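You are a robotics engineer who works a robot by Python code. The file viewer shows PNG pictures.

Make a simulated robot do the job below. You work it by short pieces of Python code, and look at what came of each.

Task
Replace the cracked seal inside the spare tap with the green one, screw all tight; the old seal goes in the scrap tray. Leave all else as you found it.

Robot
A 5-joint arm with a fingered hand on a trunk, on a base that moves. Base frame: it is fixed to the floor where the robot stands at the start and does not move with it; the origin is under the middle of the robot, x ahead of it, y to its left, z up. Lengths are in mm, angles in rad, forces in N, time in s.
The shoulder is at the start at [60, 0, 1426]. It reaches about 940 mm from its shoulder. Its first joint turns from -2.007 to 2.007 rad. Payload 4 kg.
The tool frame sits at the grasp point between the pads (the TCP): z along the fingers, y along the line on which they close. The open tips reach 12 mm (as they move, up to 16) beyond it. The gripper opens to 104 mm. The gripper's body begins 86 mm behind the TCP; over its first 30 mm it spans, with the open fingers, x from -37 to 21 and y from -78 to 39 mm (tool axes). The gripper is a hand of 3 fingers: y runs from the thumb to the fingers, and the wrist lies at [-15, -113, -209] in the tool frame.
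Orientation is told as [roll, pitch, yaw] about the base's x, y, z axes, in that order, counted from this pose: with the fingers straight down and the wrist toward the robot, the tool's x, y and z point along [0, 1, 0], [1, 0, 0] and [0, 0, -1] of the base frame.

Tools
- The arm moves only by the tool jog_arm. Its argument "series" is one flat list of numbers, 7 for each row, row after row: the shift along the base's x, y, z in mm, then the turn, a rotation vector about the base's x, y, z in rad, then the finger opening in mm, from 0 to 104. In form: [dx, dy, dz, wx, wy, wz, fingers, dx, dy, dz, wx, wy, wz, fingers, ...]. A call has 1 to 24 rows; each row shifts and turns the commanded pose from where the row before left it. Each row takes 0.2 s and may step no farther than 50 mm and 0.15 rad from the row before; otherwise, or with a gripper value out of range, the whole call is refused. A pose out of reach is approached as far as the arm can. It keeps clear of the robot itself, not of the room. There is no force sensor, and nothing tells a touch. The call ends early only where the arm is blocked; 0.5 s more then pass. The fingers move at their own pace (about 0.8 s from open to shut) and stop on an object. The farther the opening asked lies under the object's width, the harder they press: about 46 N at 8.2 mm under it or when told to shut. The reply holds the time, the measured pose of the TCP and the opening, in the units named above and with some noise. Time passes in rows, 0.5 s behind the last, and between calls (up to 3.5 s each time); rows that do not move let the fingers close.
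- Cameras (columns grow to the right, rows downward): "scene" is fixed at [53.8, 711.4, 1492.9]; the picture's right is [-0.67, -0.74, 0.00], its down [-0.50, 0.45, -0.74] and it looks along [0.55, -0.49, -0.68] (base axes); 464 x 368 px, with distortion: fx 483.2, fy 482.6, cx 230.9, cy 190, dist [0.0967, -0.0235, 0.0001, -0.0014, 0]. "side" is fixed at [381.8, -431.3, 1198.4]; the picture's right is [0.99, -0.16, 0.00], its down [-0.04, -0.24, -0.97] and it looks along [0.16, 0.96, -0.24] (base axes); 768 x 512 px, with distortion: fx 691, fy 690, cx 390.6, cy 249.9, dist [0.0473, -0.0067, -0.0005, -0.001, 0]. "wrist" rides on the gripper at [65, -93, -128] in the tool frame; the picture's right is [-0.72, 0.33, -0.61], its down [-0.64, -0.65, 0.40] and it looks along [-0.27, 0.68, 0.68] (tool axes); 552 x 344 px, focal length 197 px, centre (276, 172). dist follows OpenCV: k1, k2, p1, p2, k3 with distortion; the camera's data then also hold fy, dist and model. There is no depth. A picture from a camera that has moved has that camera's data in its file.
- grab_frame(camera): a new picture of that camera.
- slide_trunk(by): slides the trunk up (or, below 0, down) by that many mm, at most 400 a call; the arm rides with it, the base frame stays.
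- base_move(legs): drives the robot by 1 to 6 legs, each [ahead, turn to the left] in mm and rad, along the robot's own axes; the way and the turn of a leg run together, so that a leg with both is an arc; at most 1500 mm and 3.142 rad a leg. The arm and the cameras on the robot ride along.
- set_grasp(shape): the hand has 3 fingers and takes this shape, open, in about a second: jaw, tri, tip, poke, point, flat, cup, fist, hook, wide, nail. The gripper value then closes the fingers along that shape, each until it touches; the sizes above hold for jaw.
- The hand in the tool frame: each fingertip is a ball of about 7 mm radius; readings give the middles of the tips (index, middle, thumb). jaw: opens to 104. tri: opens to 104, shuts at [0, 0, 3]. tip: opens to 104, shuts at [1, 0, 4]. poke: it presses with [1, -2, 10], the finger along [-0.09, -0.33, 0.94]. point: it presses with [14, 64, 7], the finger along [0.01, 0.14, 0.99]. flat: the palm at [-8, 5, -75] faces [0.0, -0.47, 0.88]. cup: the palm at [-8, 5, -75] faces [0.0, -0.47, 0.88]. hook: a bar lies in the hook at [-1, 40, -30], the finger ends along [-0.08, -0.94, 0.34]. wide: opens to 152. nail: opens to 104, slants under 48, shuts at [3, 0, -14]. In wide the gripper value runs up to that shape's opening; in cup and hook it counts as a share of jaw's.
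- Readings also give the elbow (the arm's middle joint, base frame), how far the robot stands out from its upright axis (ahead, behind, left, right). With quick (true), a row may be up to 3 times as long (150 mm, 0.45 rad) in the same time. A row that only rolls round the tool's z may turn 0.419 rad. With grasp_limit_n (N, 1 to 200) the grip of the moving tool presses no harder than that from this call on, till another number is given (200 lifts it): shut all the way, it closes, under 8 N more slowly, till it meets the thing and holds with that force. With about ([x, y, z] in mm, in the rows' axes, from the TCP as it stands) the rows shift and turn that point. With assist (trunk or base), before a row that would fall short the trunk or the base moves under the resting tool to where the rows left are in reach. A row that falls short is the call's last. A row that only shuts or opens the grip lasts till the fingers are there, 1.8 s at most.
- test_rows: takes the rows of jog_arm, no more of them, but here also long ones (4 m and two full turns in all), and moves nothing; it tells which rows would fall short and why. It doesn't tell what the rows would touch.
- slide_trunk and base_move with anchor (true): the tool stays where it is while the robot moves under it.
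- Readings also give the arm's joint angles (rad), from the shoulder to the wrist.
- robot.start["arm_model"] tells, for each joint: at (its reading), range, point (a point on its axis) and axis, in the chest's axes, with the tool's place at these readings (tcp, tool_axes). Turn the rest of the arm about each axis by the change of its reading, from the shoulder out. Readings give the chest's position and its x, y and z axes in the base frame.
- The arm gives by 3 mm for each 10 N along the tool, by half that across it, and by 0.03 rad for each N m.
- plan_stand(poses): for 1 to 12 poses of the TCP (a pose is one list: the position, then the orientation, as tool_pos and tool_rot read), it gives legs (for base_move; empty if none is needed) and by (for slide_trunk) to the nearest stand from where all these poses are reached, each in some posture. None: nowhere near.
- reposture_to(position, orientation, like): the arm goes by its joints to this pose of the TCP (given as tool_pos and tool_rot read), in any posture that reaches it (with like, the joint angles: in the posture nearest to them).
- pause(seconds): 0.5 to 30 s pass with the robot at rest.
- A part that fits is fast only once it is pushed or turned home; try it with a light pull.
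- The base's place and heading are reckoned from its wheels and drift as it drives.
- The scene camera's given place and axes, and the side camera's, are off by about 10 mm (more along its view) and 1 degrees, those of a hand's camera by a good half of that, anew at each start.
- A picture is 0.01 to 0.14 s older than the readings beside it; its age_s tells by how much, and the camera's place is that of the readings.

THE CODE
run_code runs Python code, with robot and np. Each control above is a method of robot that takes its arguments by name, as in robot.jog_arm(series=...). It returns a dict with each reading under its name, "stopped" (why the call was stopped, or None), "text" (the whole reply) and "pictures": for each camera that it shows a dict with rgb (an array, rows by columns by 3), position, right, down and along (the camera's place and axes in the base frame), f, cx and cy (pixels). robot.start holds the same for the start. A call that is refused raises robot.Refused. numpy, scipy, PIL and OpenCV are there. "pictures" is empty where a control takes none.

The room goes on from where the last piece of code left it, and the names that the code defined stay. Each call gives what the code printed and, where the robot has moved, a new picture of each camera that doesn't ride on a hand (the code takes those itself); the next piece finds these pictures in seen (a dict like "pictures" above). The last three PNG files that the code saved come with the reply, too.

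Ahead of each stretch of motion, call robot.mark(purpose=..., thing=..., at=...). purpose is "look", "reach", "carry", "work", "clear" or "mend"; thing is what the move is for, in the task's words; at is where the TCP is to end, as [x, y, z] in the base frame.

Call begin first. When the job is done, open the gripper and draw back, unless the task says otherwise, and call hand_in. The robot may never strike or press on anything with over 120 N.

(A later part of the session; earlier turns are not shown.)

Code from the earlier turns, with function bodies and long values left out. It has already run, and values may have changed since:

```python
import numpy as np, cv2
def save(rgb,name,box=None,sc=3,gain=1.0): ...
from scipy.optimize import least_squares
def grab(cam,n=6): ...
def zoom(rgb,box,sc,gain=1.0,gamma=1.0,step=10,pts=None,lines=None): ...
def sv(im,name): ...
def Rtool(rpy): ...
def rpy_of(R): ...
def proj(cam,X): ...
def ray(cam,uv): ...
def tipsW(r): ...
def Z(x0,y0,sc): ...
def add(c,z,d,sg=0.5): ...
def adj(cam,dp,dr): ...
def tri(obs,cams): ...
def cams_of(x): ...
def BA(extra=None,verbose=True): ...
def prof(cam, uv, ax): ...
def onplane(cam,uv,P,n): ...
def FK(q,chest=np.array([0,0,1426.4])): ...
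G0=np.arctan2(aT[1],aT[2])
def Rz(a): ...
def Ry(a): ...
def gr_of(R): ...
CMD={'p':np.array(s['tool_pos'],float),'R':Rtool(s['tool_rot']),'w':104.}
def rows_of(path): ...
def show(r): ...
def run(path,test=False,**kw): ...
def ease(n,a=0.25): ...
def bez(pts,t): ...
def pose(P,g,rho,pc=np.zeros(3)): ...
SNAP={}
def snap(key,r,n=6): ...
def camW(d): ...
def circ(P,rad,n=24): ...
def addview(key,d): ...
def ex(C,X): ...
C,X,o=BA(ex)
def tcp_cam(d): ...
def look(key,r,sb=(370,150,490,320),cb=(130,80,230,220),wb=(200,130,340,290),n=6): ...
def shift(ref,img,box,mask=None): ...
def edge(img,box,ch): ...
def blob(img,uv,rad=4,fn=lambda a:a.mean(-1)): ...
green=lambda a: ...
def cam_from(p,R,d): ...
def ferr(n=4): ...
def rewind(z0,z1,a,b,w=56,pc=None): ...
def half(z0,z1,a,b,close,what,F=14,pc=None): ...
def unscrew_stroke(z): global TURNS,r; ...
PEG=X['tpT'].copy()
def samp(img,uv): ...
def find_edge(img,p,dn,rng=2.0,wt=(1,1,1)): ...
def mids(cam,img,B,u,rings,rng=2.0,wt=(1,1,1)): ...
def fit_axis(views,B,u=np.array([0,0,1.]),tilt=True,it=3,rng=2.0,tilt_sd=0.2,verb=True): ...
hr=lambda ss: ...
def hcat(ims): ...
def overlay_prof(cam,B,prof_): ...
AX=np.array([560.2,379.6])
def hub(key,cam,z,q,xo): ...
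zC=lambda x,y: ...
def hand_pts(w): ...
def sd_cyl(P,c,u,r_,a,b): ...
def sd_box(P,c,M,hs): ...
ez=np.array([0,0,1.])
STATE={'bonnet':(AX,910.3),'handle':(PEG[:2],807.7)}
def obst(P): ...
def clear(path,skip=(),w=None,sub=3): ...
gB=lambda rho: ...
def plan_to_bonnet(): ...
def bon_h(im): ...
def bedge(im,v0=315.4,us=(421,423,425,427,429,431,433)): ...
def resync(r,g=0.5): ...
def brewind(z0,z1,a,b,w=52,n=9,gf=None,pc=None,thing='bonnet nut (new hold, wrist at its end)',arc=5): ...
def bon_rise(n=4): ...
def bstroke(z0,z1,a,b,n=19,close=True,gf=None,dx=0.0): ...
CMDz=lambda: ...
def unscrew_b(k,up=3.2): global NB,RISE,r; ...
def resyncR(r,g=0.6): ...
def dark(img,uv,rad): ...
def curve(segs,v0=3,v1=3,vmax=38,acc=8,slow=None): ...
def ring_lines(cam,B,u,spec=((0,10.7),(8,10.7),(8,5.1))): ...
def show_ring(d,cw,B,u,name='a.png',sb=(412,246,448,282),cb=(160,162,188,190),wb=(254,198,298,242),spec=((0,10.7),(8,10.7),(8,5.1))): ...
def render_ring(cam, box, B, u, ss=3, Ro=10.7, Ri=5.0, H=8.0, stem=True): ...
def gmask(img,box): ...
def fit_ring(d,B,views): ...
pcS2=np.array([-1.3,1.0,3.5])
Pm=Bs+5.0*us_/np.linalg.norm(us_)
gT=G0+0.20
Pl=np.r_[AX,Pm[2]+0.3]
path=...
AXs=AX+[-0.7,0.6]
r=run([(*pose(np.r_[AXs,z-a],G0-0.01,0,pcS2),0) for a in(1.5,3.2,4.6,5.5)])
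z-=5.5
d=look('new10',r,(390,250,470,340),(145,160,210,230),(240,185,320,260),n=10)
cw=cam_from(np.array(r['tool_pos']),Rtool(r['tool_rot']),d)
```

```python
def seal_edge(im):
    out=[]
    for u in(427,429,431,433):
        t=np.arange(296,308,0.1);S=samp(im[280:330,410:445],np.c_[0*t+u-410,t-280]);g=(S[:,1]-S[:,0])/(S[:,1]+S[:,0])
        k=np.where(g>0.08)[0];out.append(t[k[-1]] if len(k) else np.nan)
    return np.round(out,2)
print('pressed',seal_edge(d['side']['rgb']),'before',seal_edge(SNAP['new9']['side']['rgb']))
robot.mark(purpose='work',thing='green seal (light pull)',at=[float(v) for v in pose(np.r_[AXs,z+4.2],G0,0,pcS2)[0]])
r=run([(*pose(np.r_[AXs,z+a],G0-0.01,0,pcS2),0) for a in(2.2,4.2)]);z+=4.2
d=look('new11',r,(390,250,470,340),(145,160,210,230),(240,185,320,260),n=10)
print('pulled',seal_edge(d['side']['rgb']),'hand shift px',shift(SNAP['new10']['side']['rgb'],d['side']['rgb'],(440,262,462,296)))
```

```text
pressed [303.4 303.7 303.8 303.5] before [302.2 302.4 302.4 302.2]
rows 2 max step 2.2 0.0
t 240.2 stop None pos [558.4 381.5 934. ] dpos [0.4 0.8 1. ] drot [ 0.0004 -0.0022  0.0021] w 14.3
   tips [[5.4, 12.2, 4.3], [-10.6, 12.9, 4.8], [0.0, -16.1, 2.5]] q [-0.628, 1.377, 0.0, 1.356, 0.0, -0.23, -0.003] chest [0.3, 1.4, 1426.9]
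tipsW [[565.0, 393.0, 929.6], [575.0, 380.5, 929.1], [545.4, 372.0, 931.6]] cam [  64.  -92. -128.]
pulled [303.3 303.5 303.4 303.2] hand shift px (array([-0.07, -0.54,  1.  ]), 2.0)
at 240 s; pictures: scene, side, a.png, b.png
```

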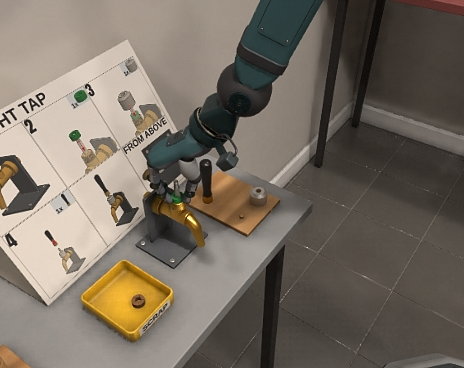

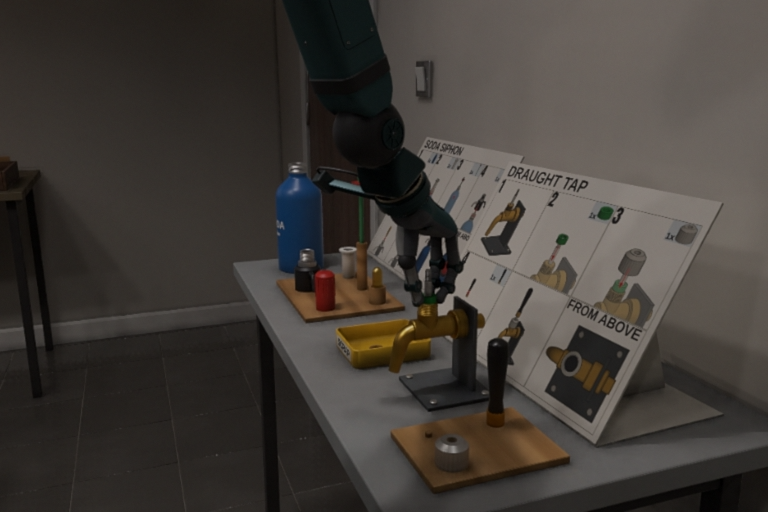

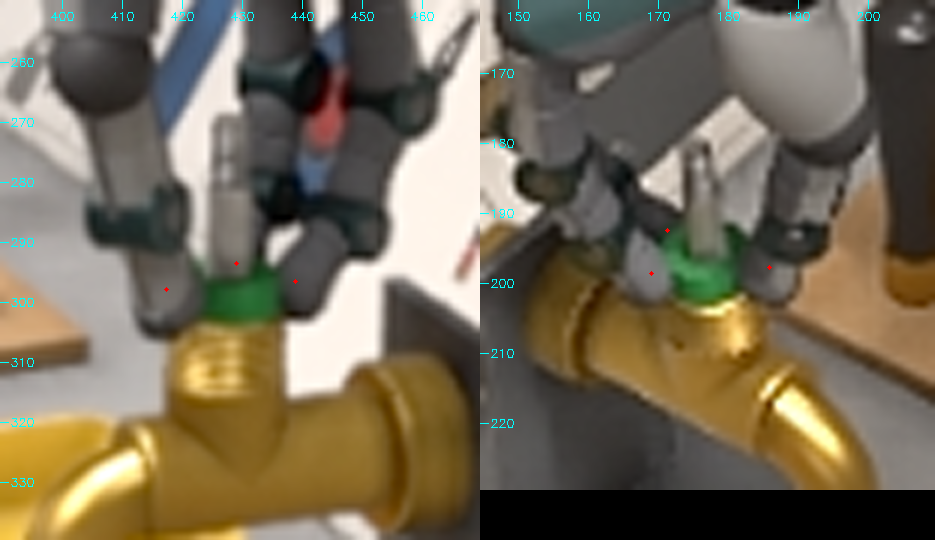

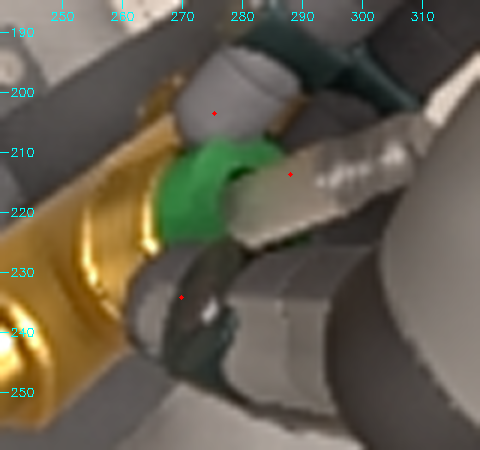

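```python
r=run([(*pose(np.r_[AXs,z+1.8],G0-0.01,0,pcS2),0)]);z+=1.8
d=look('new12',r,(390,250,470,340),(145,160,210,230),(240,185,320,260),n=10)
print('pulled',seal_edge(d['side']['rgb']),'hand shift px',shift(SNAP['new10']['side']['rgb'],d['side']['rgb'],(440,262,462,296)))
```

```text
rows 1 max step 1.8 0.0
t 240.9 stop None pos [558.7 381.4 934.4] dpos [ 0.7  0.7 -0.4] drot [-0.0024 -0.0018  0.0031] w 13.8
   tips [[5.4, 12.2, 4.3], [-10.6, 12.9, 4.8], [0.0, -16.1, 2.5]] q [-0.628, 1.374, 0.0, 1.358, 0.0, -0.225, -0.003] chest [0.3, 1.3, 1427.0]
tipsW [[565.3, 392.9, 930.0], [575.3, 380.4, 929.5], [545.7, 371.9, 932.1]] cam [  63.7  -94.4 -127.5]
pulled [302.8 303.  302.9 302.7] hand shift px (array([-0.07, -1.3 ,  0.99]), 2.8)
at 241 s; pictures: scene, side, a.png, b.png
```

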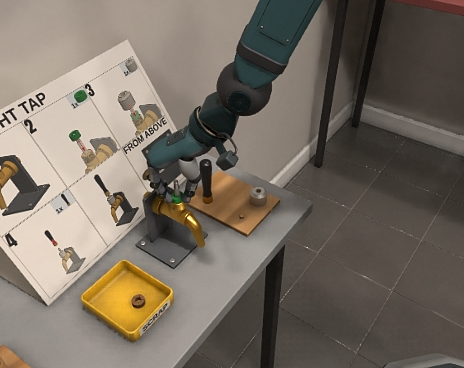

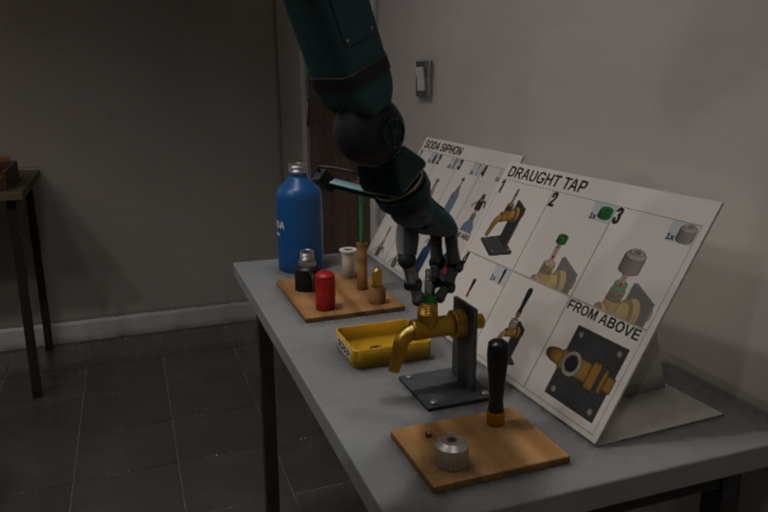

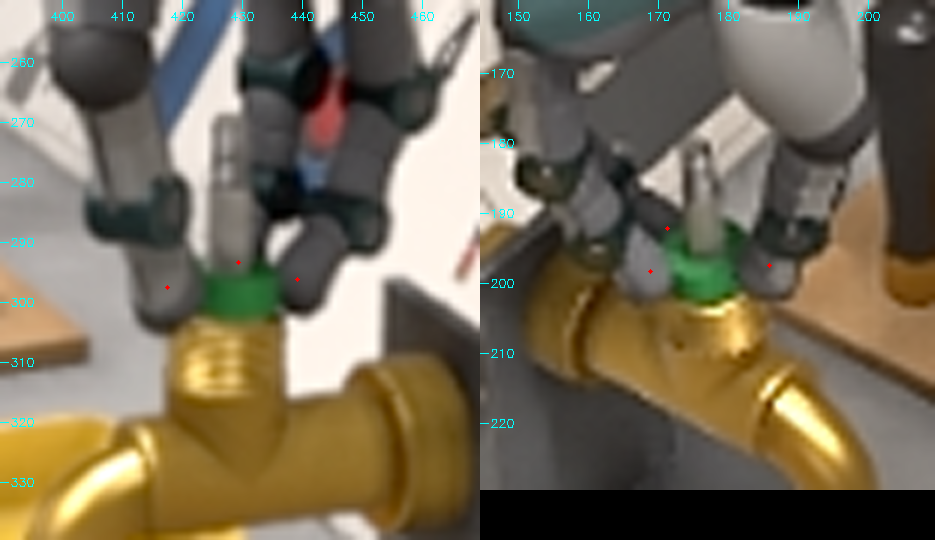

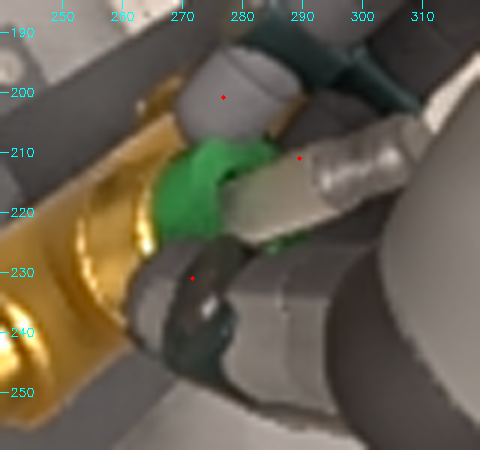

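```python
keys=['old0','old1','old2','new9','new10','new12']
a=np.vstack([hcat([zoom(SNAP[k]['side']['rgb'],(414,284,442,310),18,2.0,0.7,step=5,lines=[[(414,v),(417,v)] for v in(295,300,305)]) for k in ks]) for ks in(keys[:3],keys[3:])]);sv(a,'a.png')
b=np.vstack([hcat([zoom(SNAP[k]['scene']['rgb'],(167,187,188,207),24,1.1,0.8,step=5) for k in ks]) for ks in(['old0','old1','new2'],keys[3:])]);sv(b,'b.png')
for k in keys:
    im=SNAP[k]['side']['rgb'];print(k,[(v,)+tuple(int(c) for c in im[v,428]) for v in range(293,307)])
```

```text
old0 [(293, 41, 36, 31), (294, 34, 29, 25), (295, 33, 27, 23), (296, 31, 24, 19), (297, 29, 19, 12), (298, 28, 16, 8), (299, 29, 16, 7), (300, 28, 16, 7), (301, 27, 15, 6), (302, 26, 13, 3), (303, 28, 14, 0), (304, 47, 30, 8), (305, 72, 52, 22), (306, 82, 60, 23)]
old1 [(293, 31, 17, 8), (294, 32, 18, 9), (295, 32, 19, 10), (296, 32, 21, 13), (297, 37, 29, 23), (298, 37, 32, 27), (299, 31, 27, 23), (300, 25, 21, 17), (301, 21, 16, 11), (302, 27, 19, 9), (303, 44, 32, 14), (304, 64, 46, 17), (305, 89, 66, 27), (306, 103, 77, 32)]
old2 [(293, 53, 48, 42), (294, 53, 48, 42), (295, 53, 47, 41), (296, 54, 48, 42), (297, 54, 48, 43), (298, 53, 47, 42), (299, 49, 44, 39), (300, 42, 37, 32), (301, 35, 29, 22), (302, 36, 27, 15), (303, 54, 40, 18), (304, 78, 58, 23), (305, 105, 80, 35), (306, 116, 89, 37)]
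new9 [(293, 32, 31, 26), (294, 27, 31, 23), (295, 15, 26, 14), (296, 11, 31, 12), (297, 10, 36, 13), (298, 9, 36, 12), (299, 9, 37, 12), (300, 9, 36, 11), (301, 12, 34, 10), (302, 23, 34, 9), (303, 41, 37, 11), (304, 60, 45, 13), (305, 83, 62, 24), (306, 98, 74, 30)]
new10 [(293, 42, 39, 36), (294, 32, 31, 27), (295, 28, 30, 24), (296, 18, 27, 17), (297, 9, 26, 10), (298, 10, 34, 13), (299, 9, 36, 12), (300, 8, 36, 12), (301, 8, 34, 10), (302, 8, 31, 7), (303, 17, 31, 5), (304, 44, 44, 13), (305, 77, 63, 26), (306, 93, 71, 29)]
new12 [(293, 32, 31, 27), (294, 27, 30, 23), (295, 22, 31, 20), (296, 14, 33, 15), (297, 11, 37, 14), (298, 10, 38, 13), (299, 9, 39, 13), (300, 9, 39, 13), (301, 11, 38, 12), (302, 18, 37, 11), (303, 35, 41, 13), (304, 60, 51, 19), (305, 81, 62, 24), (306, 97, 74, 30)]
at 241 s; pictures: a.png, b.png
```

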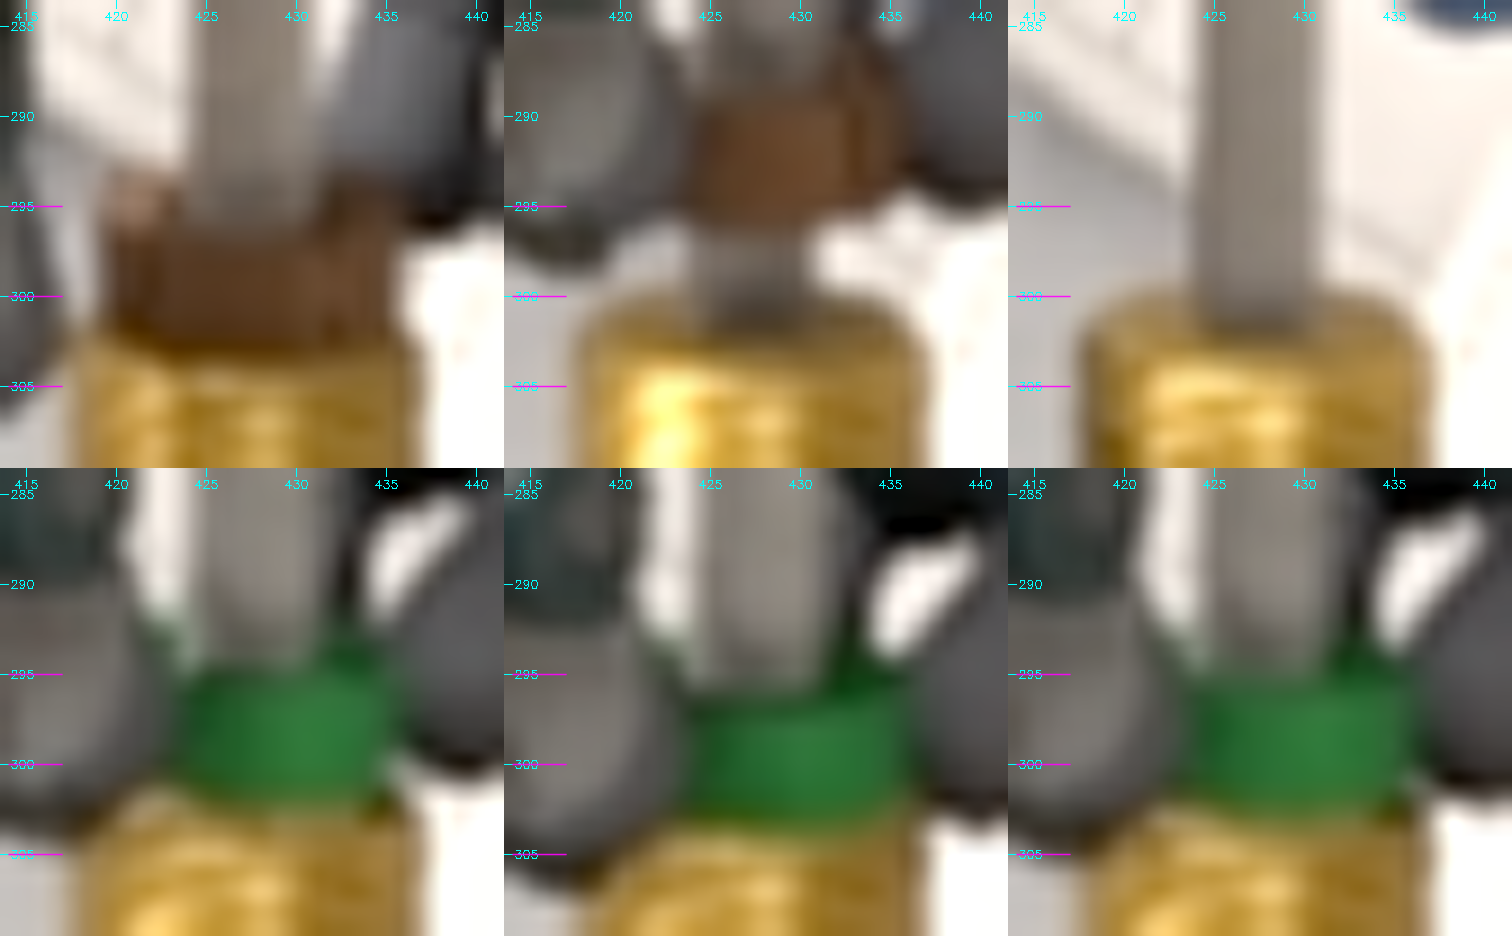

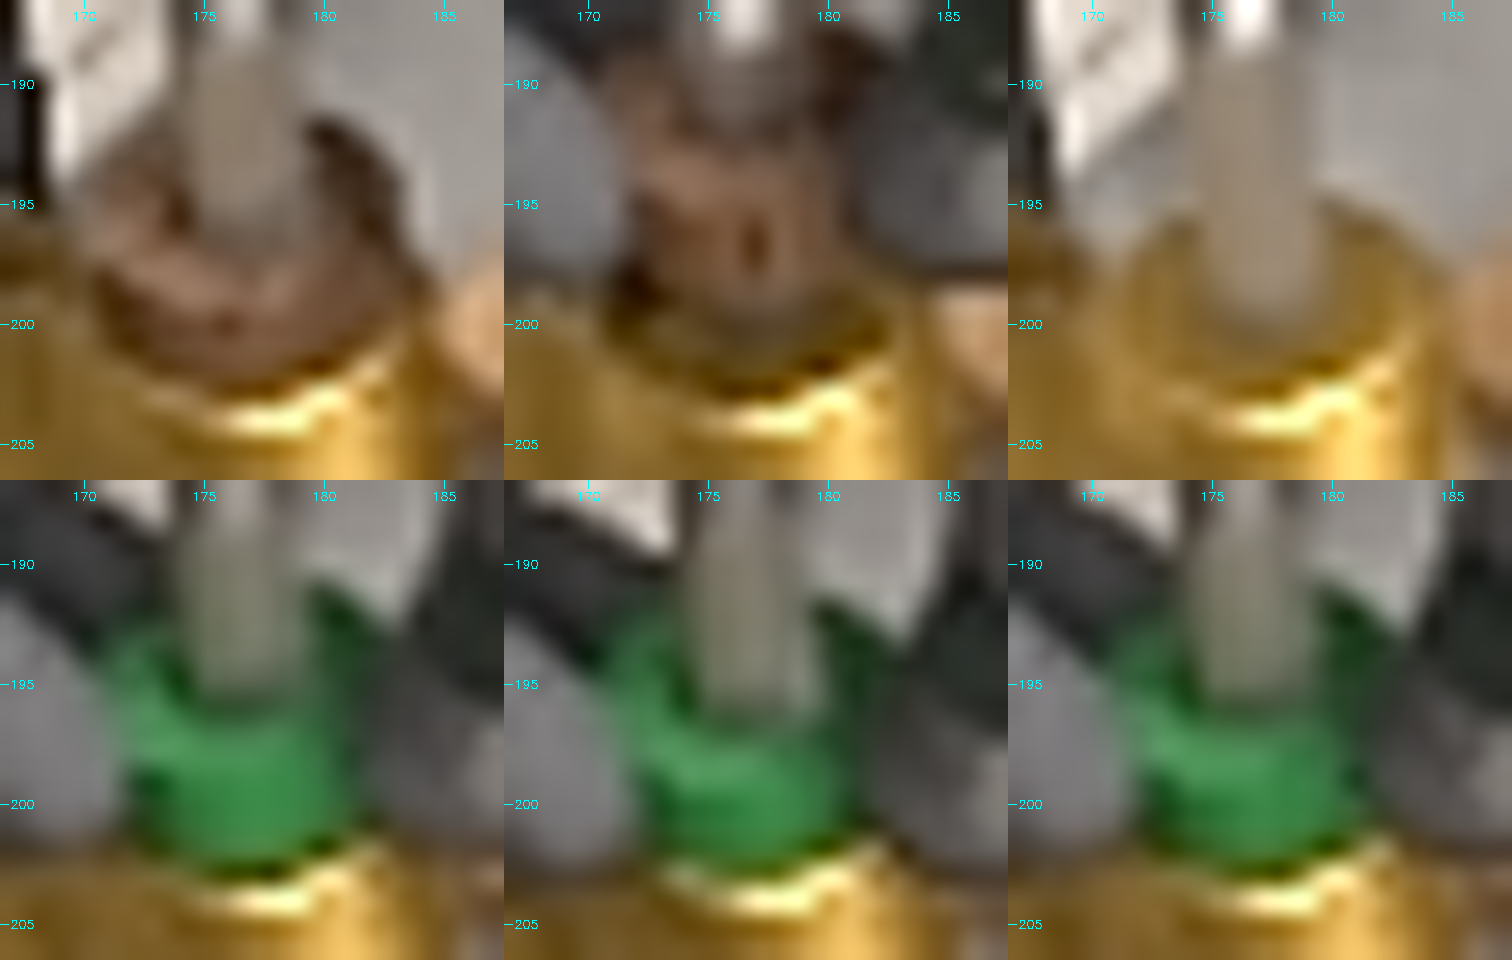

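```python
robot.mark(purpose='work',thing='green seal (lift clear, press home again)',at=[float(v) for v in pose(np.r_[AX,934],G0,0,pcS2)[0]])
path=[(*pose(np.r_[AXs+(AX-AXs)*a/10,z+a],G0-0.01,0,pcS2),0) for a in(2,5.5,8.5,10)];z+=10
path+=[(*pose(np.r_[AX,z],G0-0.01,0,pcS2),27)]
r=run(path)
d=look('new13',r,(390,250,470,340),(145,160,210,230),(240,185,320,260),n=10)
print(seal_edge(d['side']['rgb']))
sv(hcat([zoom(SNAP[k]['side']['rgb'],(414,284,442,310),18,2.0,0.7,step=5,lines=[[(414,v),(417,v)] for v in(295,300,305)]) for k in('old0','new10','new13')]),'c.png')
```

```text
rows 5 max step 3.5 0.001
t 242.6 stop None pos [558.2 380.2 943.9] dpos [-0.5  0.1 -0.9] drot [-0.0024 -0.0018  0.0045] w 27.9
   tips [[7.1, 21.3, 4.0], [-10.7, 20.5, 3.4], [-0.4, -22.0, 2.6]] q [-0.628, 1.347, 0.0, 1.382, 0.0, -0.223, -0.003] chest [0.2, 1.2, 1427.0]
tipsW [[571.2, 398.5, 939.7], [581.0, 383.6, 940.3], [540.7, 366.9, 941.5]] cam [  64.7  -92.1 -127.7]
[303.7 303.8 303.9 303.4]
at 243 s; pictures: scene, side, a.png, b.png, c.png
```

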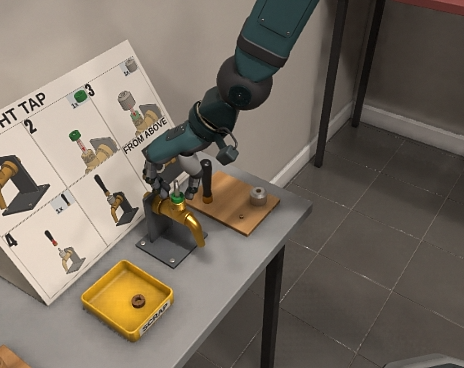

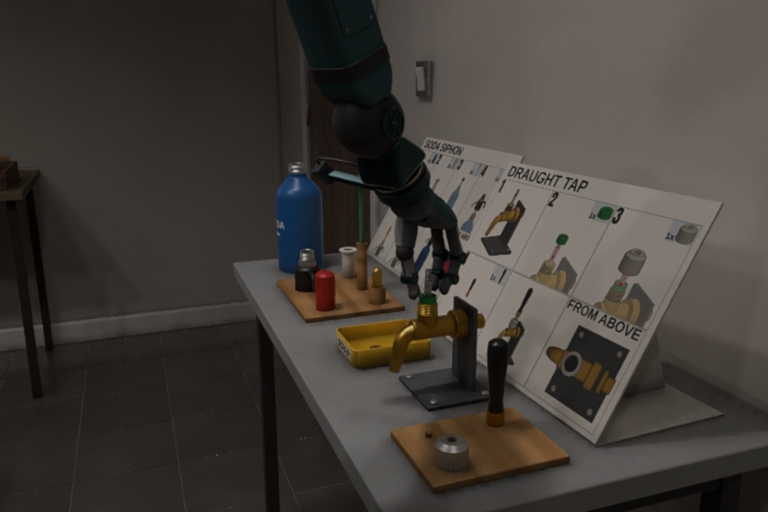

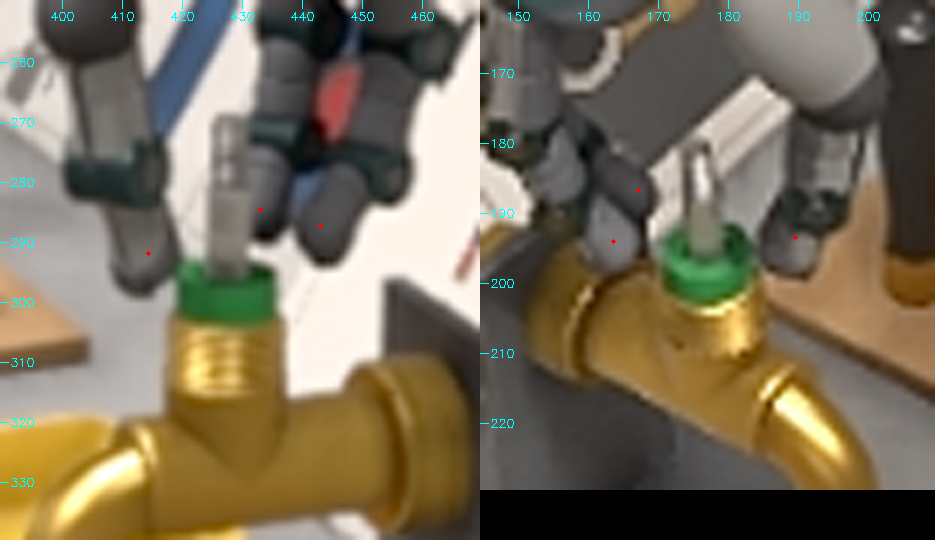

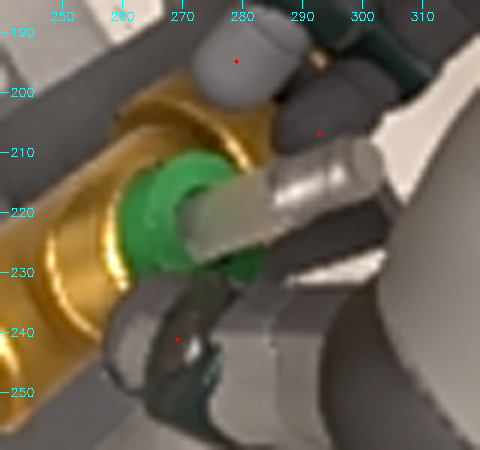

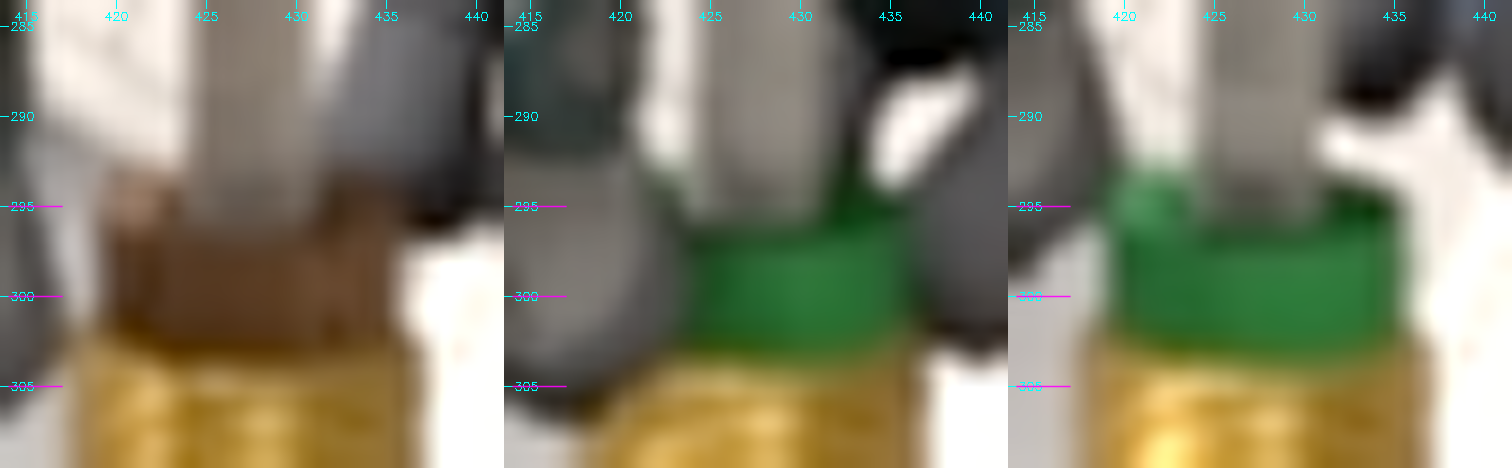

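```python
resync(r,0.5)
pcP=np.array([-1.3,1.6,3.5]);zp=z+0.3
path=[(*pose(np.r_[AX,zp],G0,0,pcP),27),(*pose(np.r_[AX,zp],G0,0,pcP),8)]+[(*pose(np.r_[AX,zp-a],G0,0,pcP),8) for a in(2,5,8,10.5)]
r=run(path,grasp_limit_n=20)
d=look('new14',r,(390,250,470,340),(145,160,210,230),(240,185,320,260),n=10)
print(seal_edge(d['side']['rgb']))
```

```text
rows 6 max step 3.0 0.01
t 244.9 stop None pos [558.5 380.2 943.3] dpos [0.4 0.5 8.8] drot [ 0.0004 -0.0022  0.0025] w 10.0
   tips [[5.9, 3.6, 1.9], [-10.6, 9.9, 4.1], [1.3, -9.3, 1.4]] q [-0.628, 1.356, 0.0, 1.377, 0.0, -0.239, -0.003] chest [-2.1, -0.8, 1427.2]
tipsW [[557.9, 387.1, 941.4], [572.8, 377.5, 939.2], [550.2, 375.8, 941.9]] cam [  64.3  -93.1 -127.9]
[303.7 303.8 303.7 303.2]
at 245 s; pictures: scene, side, a.png, b.png
```

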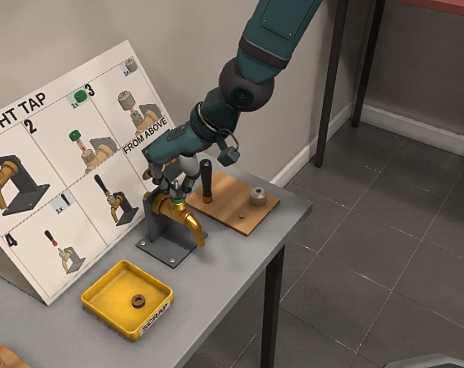

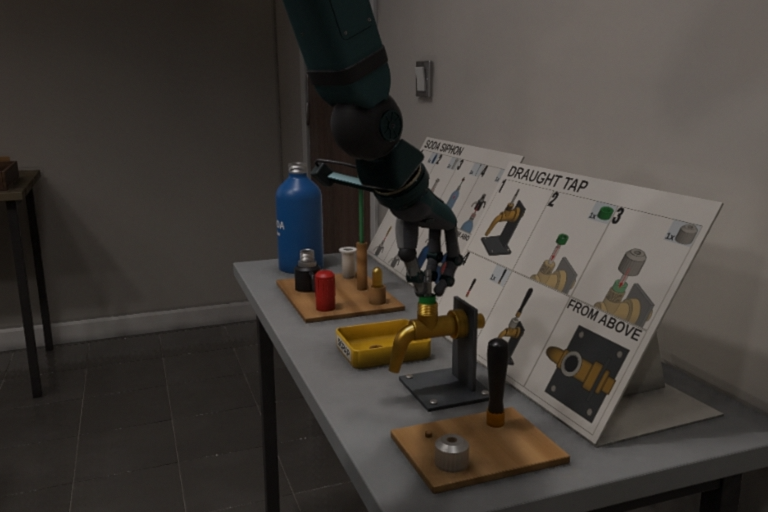

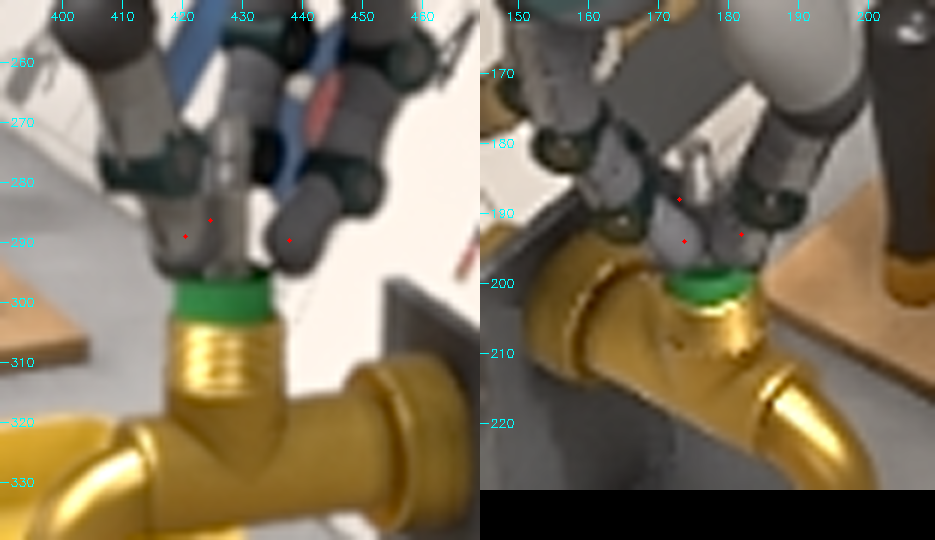

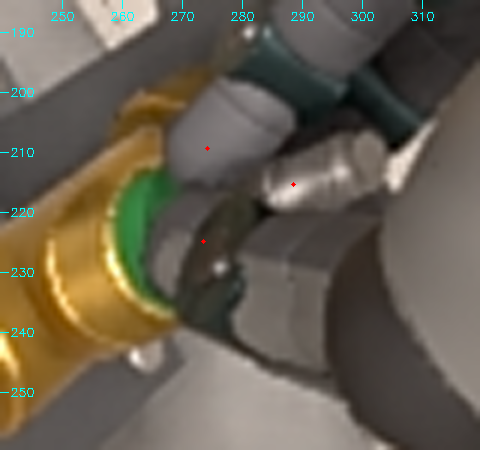

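```python
a=dark(d['side']['rgb'],(451.6,439.5),5);b=dark(d['scene']['rgb'],(258,190.3),3)
BQ=tri([('side',a),('scene',b)],C);print(a,b,BQ)
br=[(s_,17.3) for s_ in(4,7,10,13,16,19)]
Bb,_,Mb=fit_axis([(C['side'],d['side']['rgb'],br),(C['scene'],d['scene']['rgb'],br)],np.r_[BQ[:2],807.7],tilt=False,rng=1.5)
Bh,uh,M=fit_axis([(C['side'],d['side']['rgb'],hr(list(range(3,15,2))+list(range(24,92,3)))),(C['scene'],d['scene']['rgb'],hr(list(range(24,92,3))))],np.r_[PEG[:2]+[1.3,0.3],807.7])
HB=Bh.copy();print('handle axis at grip height',Bh+81*uh)
STATE['bonnet']=(Bb[:2],807.7);STATE['handle']=(HB[:2],807.7);STATE['neck']=932
Pa=np.r_[AX,zp-10.5];Pa1=np.r_[AX,zp+1];Pb=np.r_[0.5*(Bb[:2]+BQ[:2]),821.5]
pcB2=np.array([-1.6,0.8,3.9])
cv=curve([[Pa1,Pa1+[0,0,28]],[Pa1+[0,0,28],Pa1+[0,0,65],Pa1+[-10,-70,70],Pb+[-10,10,170],Pb+[0,0,60],Pb]],acc=8,v0=5,v1=3)
path=[(*pose(np.r_[AX,zp-3],G0,0,pcP),8),(*pose(Pa1,G0,0,pcP),8),(*pose(Pa1,G0,0,pcP),28)]+[(*pose(P,G0,0,pcP+(pcB2-pcP)*f),28+20*min(1,f*1.6)) for P,f in cv]
clear(path[2:],w=None,skip=())
clear(path[4:],w=30)
```

```text
[451.25559607 439.29917154] [258.1411742  190.42677271] [547.00085547 194.58238114 835.87231236]
base [547.41 194.46 807.7 ] tilt deg [0. 0.] rms 0.69
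base [618.62 269.87 807.7 ] tilt deg [-0.42  0.23] rms 0.46
handle axis at grip height [618.03101542 270.19525622 888.69717912]
{'stem': (9.5, 'idx', 0), 'pipe': (25.2, 'mid', 0), 'neck': (1.5, 'idx', 0), 'flange': (21.4, 'mid', 0), 'upright': (25.9, 'mid', 0), 'sign': (117.9, 'mid', 13), 'board': (6.5, 'mid', 13), 'handle': (36.6, 'idx', 10), 'bonnet': (6.9, 'idx', 13)}
{'stem': (10.9, 'idx', 1), 'pipe': (59.0, 'mid', 0), 'neck': (30.3, 'mid', 0), 'flange': (53.7, 'mid', 0), 'upright': (53.0, 'mid', 0), 'sign': (123.2, 'mid', 11), 'board': (6.5, 'mid', 11), 'handle': (41.6, 'idx', 8), 'bonnet': (-1.7, 'idx', 11)}
at 245 s; pictures: none, as the robot has not moved
```

```python
robot.mark(purpose='reach',thing='bonnet nut',at=[float(v) for v in path[-1][0]])
r=run(path);assert r['stopped'] is None
d=look('b2_0',r,(400,390,510,490),(215,150,300,235),(200,160,340,290))
im=d['side']['rgb'];print(seal_edge(im))
```

```text
rows 16 max step 37.7 0.05
t 249.4 stop None pos [545.5 194.9 827.9] dpos [-0.4 -0.8  2.5] drot [-0.0026  0.0012 -0.0004] w 47.5
   tips [[6.4, 30.1, 2.2], [-10.9, 30.5, 4.3], [-1.4, -32.1, 2.6]] q [-0.353, 1.578, 0.0, 1.47, 0.0, -0.55, -0.002] chest [-0.4, 0.8, 1425.1]
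tipsW [[571.5, 211.3, 825.6], [577.9, 195.2, 823.6], [515.9, 182.5, 825.4]] cam [  64.6  -92.6 -128.1]
[307.9 304.1 303.8 303.3]
at 249 s; pictures: scene, side, a.png, b.png
```

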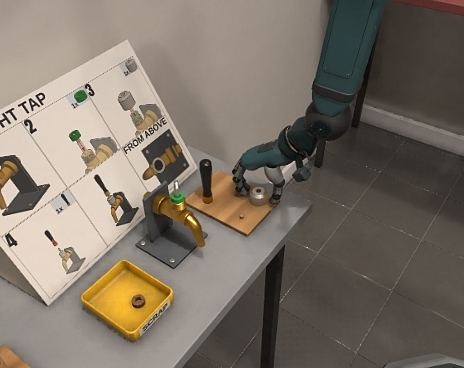

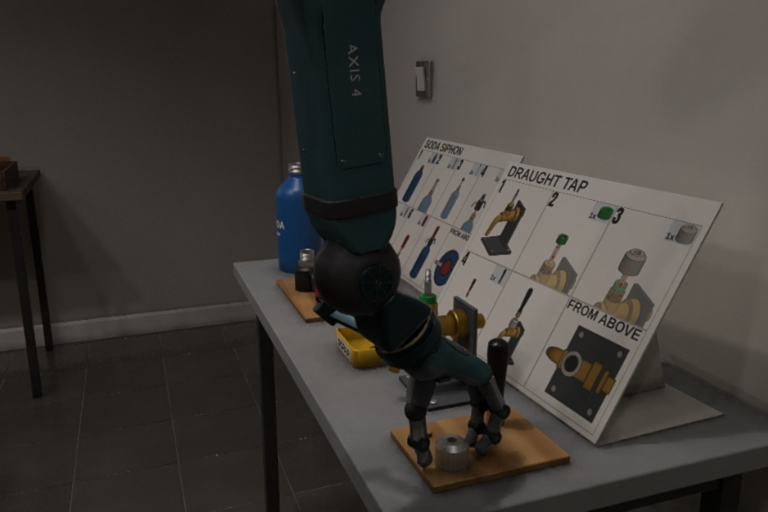

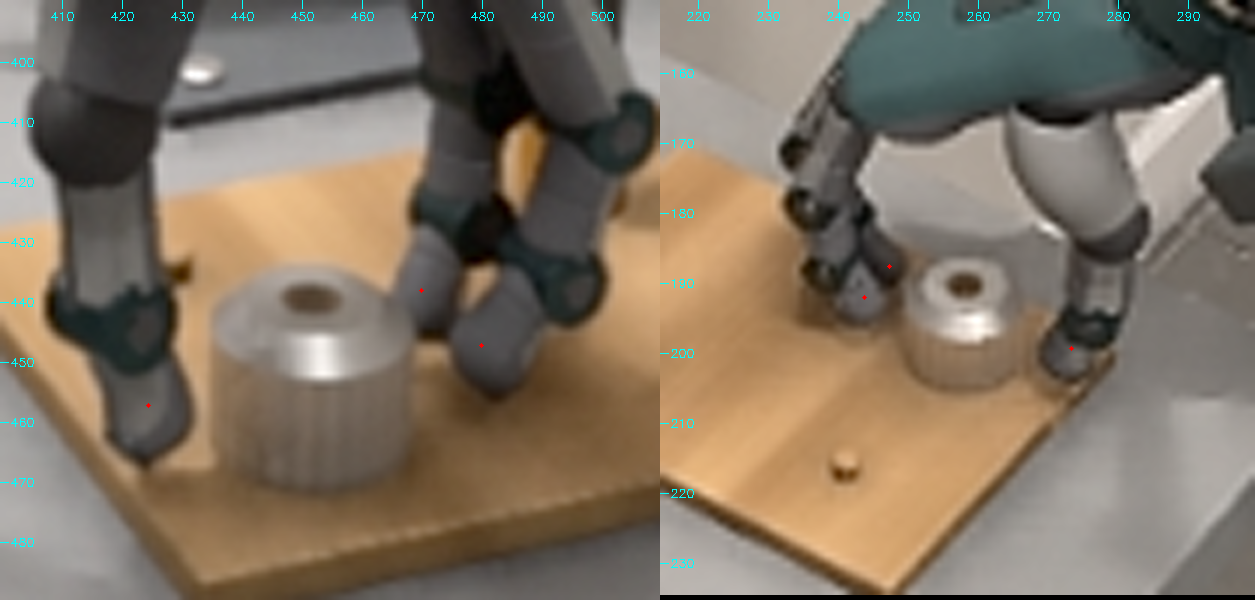

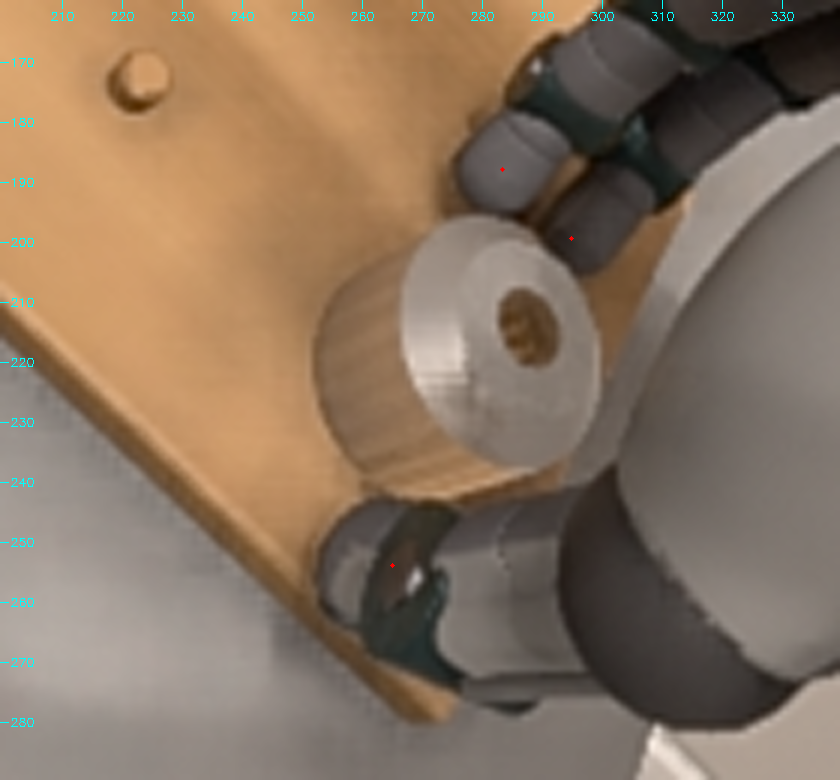

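```python
resync(r,0.6)
Pa=Pb.copy();Pe=np.r_[AX,985.5]
STATE['bonnet']=None
cv=curve([[Pa,Pa+[0,0,110],Pe+[-25,-110,50],Pe+[0,-20,35],Pe]],acc=7,v0=3,v1=3)
path=[(*pose(Pa,G0,0,pcB2),44),(*pose(Pa,G0,0,pcB2),0)]+[(*pose(P,G0,0,pcB2),0) for P,f in cv]
clear(path[2:],w=29)
rim=circ([0,0,-14.5],17.3,24)
print('nut clearance',[round(float(min(v.min() for k,v in obst(P+rim).items() if k!='board')),1) for P,f in cv])
robot.mark(purpose='carry',thing='bonnet nut (onto the tap)',at=[float(v) for v in pose(np.r_[AX,929],G0,0,pcB2)[0]])
r=run(path,grasp_limit_n=13)
d=look('b2_1',r,(370,190,500,350),(135,120,235,240),(200,160,340,290),n=12)
```

```text
{'stem': (20.1, 'thb', 12), 'pipe': (76.2, 'mid', 12), 'neck': (47.2, 'mid', 12), 'flange': (70.8, 'mid', 12), 'upright': (68.5, 'mid', 12), 'sign': (127.6, 'mid', 0), 'board': (14.8, 'mid', 0), 'handle': (39.6, 'idx', 3)}
nut clearance [74.7, 74.1, 72.0, 67.6, 60.0, 58.8, 71.2, 66.3, 42.5, 26.1, 17.4, 14.4, 14.8]
rows 15 max step 36.9 0.047
t 253.4 stop None pos [560.2 380.8 989.7] dpos [1.6 0.4 0.3] drot [-0.0007 -0.0042  0.001 ] w 27.8
   tips [[5.4, 19.3, 3.7], [-11.2, 19.7, 4.2], [0.0, -21.7, 3.2]] q [-0.628, 1.227, 0.0, 1.485, 0.0, -0.22, -0.003] chest [-0.4, 0.9, 1425.1]
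tipsW [[572.6, 396.5, 986.0], [582.7, 383.3, 985.6], [542.7, 368.0, 986.4]] cam [  65.5  -92.3 -128. ]
at 253 s; pictures: scene, side, a.png, b.png
```

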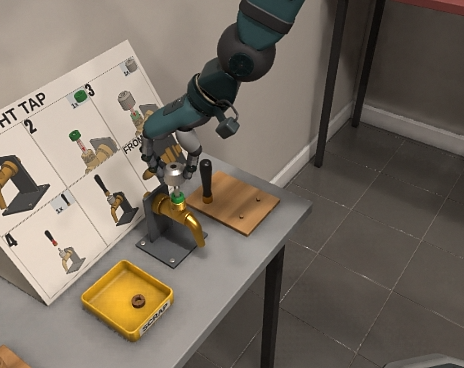

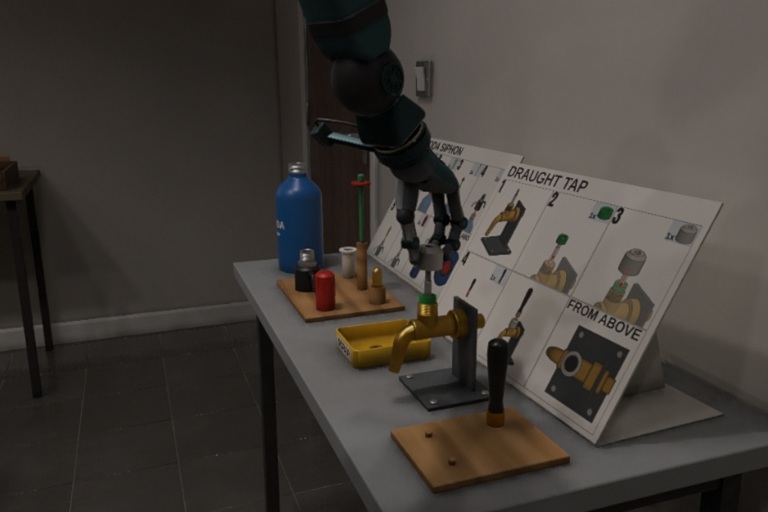

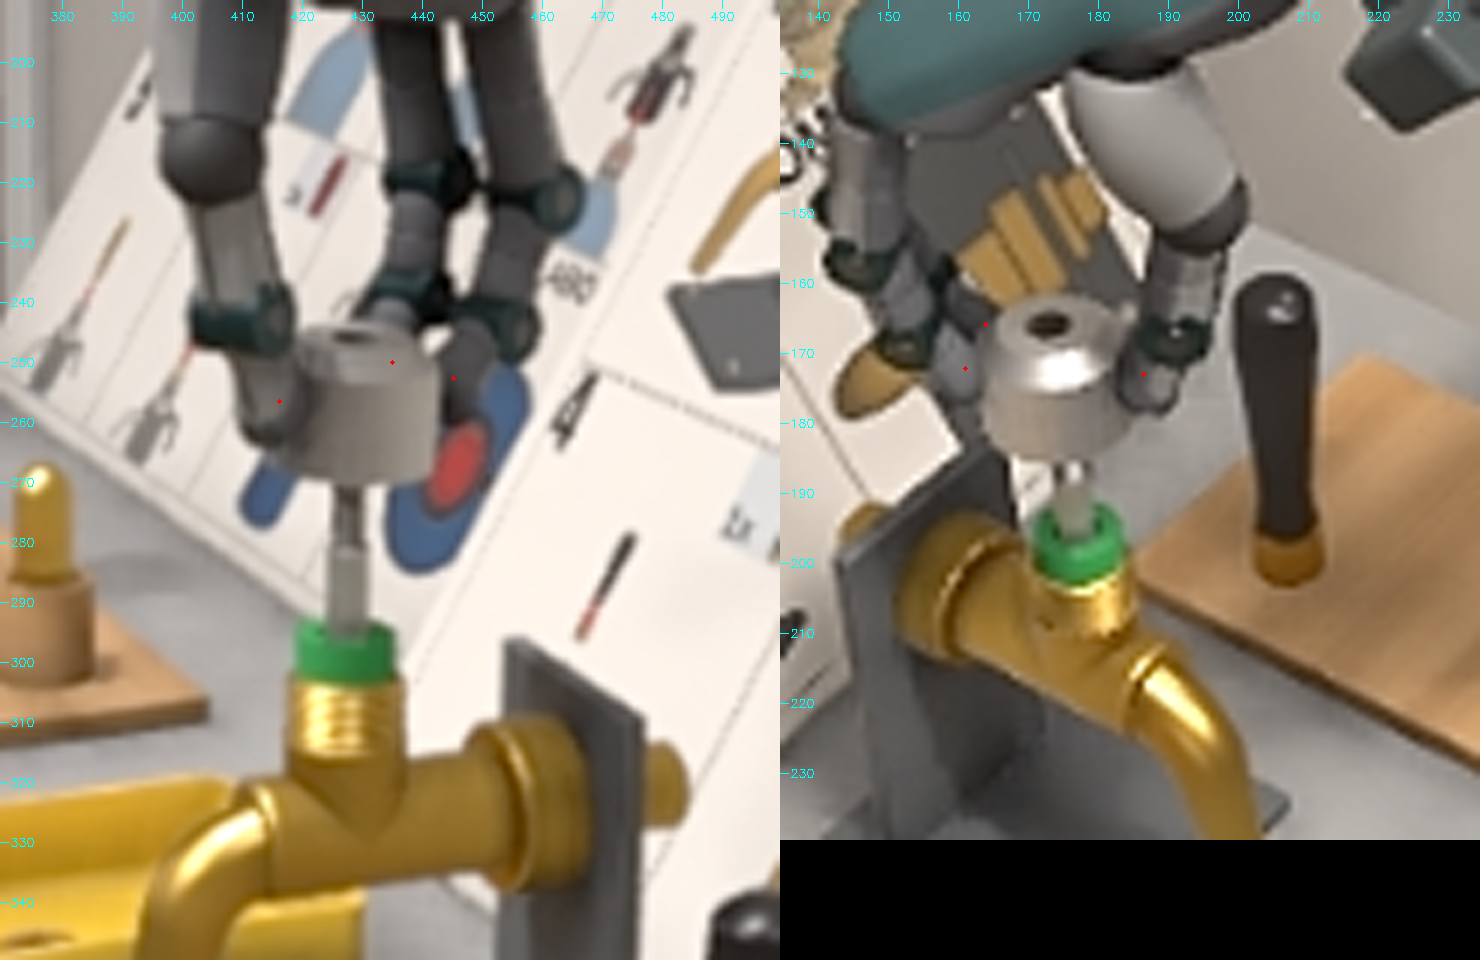

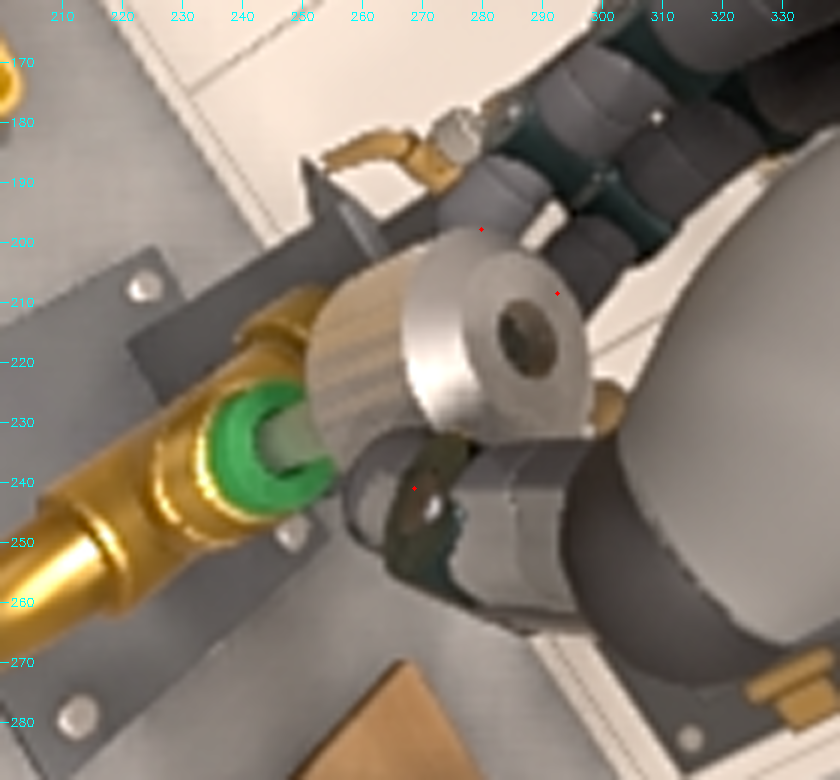

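```python
BSP=((0.7,17.3),(21.7,17.3),(28,11.3),(28,5.1))
def ring_edges_fit(views,B,u,rng=1.5,it=3):
    # views: (cam,img,[(s,r,a0,a1)]) arcs, angle 0 = nearest to the camera
    for k in range(it):
        E=[]
        for cam,img,arcs in views:
            v=cam['position']-B;a=v-u*(v@u);a/=np.linalg.norm(a);b=np.cross(u,a)
            for s_,r_,a0,a1 in arcs:
                for t in np.radians(np.arange(a0,a1+1,12)):
                    f=lambda t:proj(cam,B+s_*u+r_*(np.cos(t)*a+np.sin(t)*b))[0]
                    p=f(t);tg=f(t+.02)-f(t-.02);n=np.array([tg[1],-tg[0]]);n/=np.linalg.norm(n)
                    e,g=find_edge(img,p,n,rng);E.append((cam,s_,r_,np.cos(t)*a+np.sin(t)*b,e,n,g))
        def res(x):
            uu=np.r_[x[3:5],1];uu/=np.linalg.norm(uu);out=[]
            for cam,s_,r_,dv,e,n,g in E:
                dv=dv-uu*(dv@uu);dv/=np.linalg.norm(dv);out.append((proj(cam,x[:3]+s_*uu+r_*dv)[0]-e)@n/0.3)
            return out
        q=least_squares(res,np.r_[B,u[:2]/u[2]],loss='soft_l1');B=q.x[:3];u=np.r_[q.x[3:5],1];u/=np.linalg.norm(u)
    print('bottom',np.round(B,2),'top',np.round(B+28*u,2),'tilt',np.round(np.degrees(u[:2]),1),'rms',np.round(np.sqrt(np.mean(q.fun**2)),2));return B,u
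a=dark(d['side']['rgb'],(428,245.9),3);b=dark(d['scene']['rgb'],(172.9,166),3);Q=tri([('side',a),('scene',b)],C);print('hole',a,b,Q)
stemB,_,_=fit_axis([(C['side'],d['side']['rgb'],[(a_,4.4) for a_ in range(2,14,2)]),(C['scene'],SNAP['new2']['scene']['rgb'],[(a_,4.4) for a_ in range(2,16,2)])],np.r_[AX,936.],tilt=False,rng=1.2)
arcs_s=[(0.7,17.3,-50,80),(21.7,17.3,-30,50)];arcs_c=[(0.7,17.3,-70,60),(21.7,17.3,-50,50),(28,5.1,0,340)]
Bq,uq=ring_edges_fit([(C['side'],d['side']['rgb'],arcs_s),(C['scene'],d['scene']['rgb'],arcs_c)],Q-28*ez,ez)
dd=SNAP['bon6'];ring_edges_fit([(C['side'],dd['side']['rgb'],arcs_s),(C['scene'],dd['scene']['rgb'],arcs_c[:2])],np.r_[AX,915.2],ez)
cw=cam_from(np.array(r['tool_pos']),Rtool(r['tool_rot']),d)
show_ring(d,cw,Bq,uq,'c.png',sb=(408,236,450,278),cb=(158,158,192,192),wb=(246,190,304,248),spec=BSP)
```

```text
hole [428.13159368 245.84694068] [173.04546537 166.03570164] [560.45166055 379.92926634 996.41526349]
base [560.17 380.41 936.  ] tilt deg [0. 0.] rms 0.36
bottom [558.96 380.08 968.61] top [561.45 380.07 996.5 ] tilt [ 5.1 -0. ] rms 1.17
bottom [559.23 379.33 915.1 ] top [560.75 379.66 943.05] tilt [3.1 0.7] rms 1.58
at 253 s; pictures: c.png
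```

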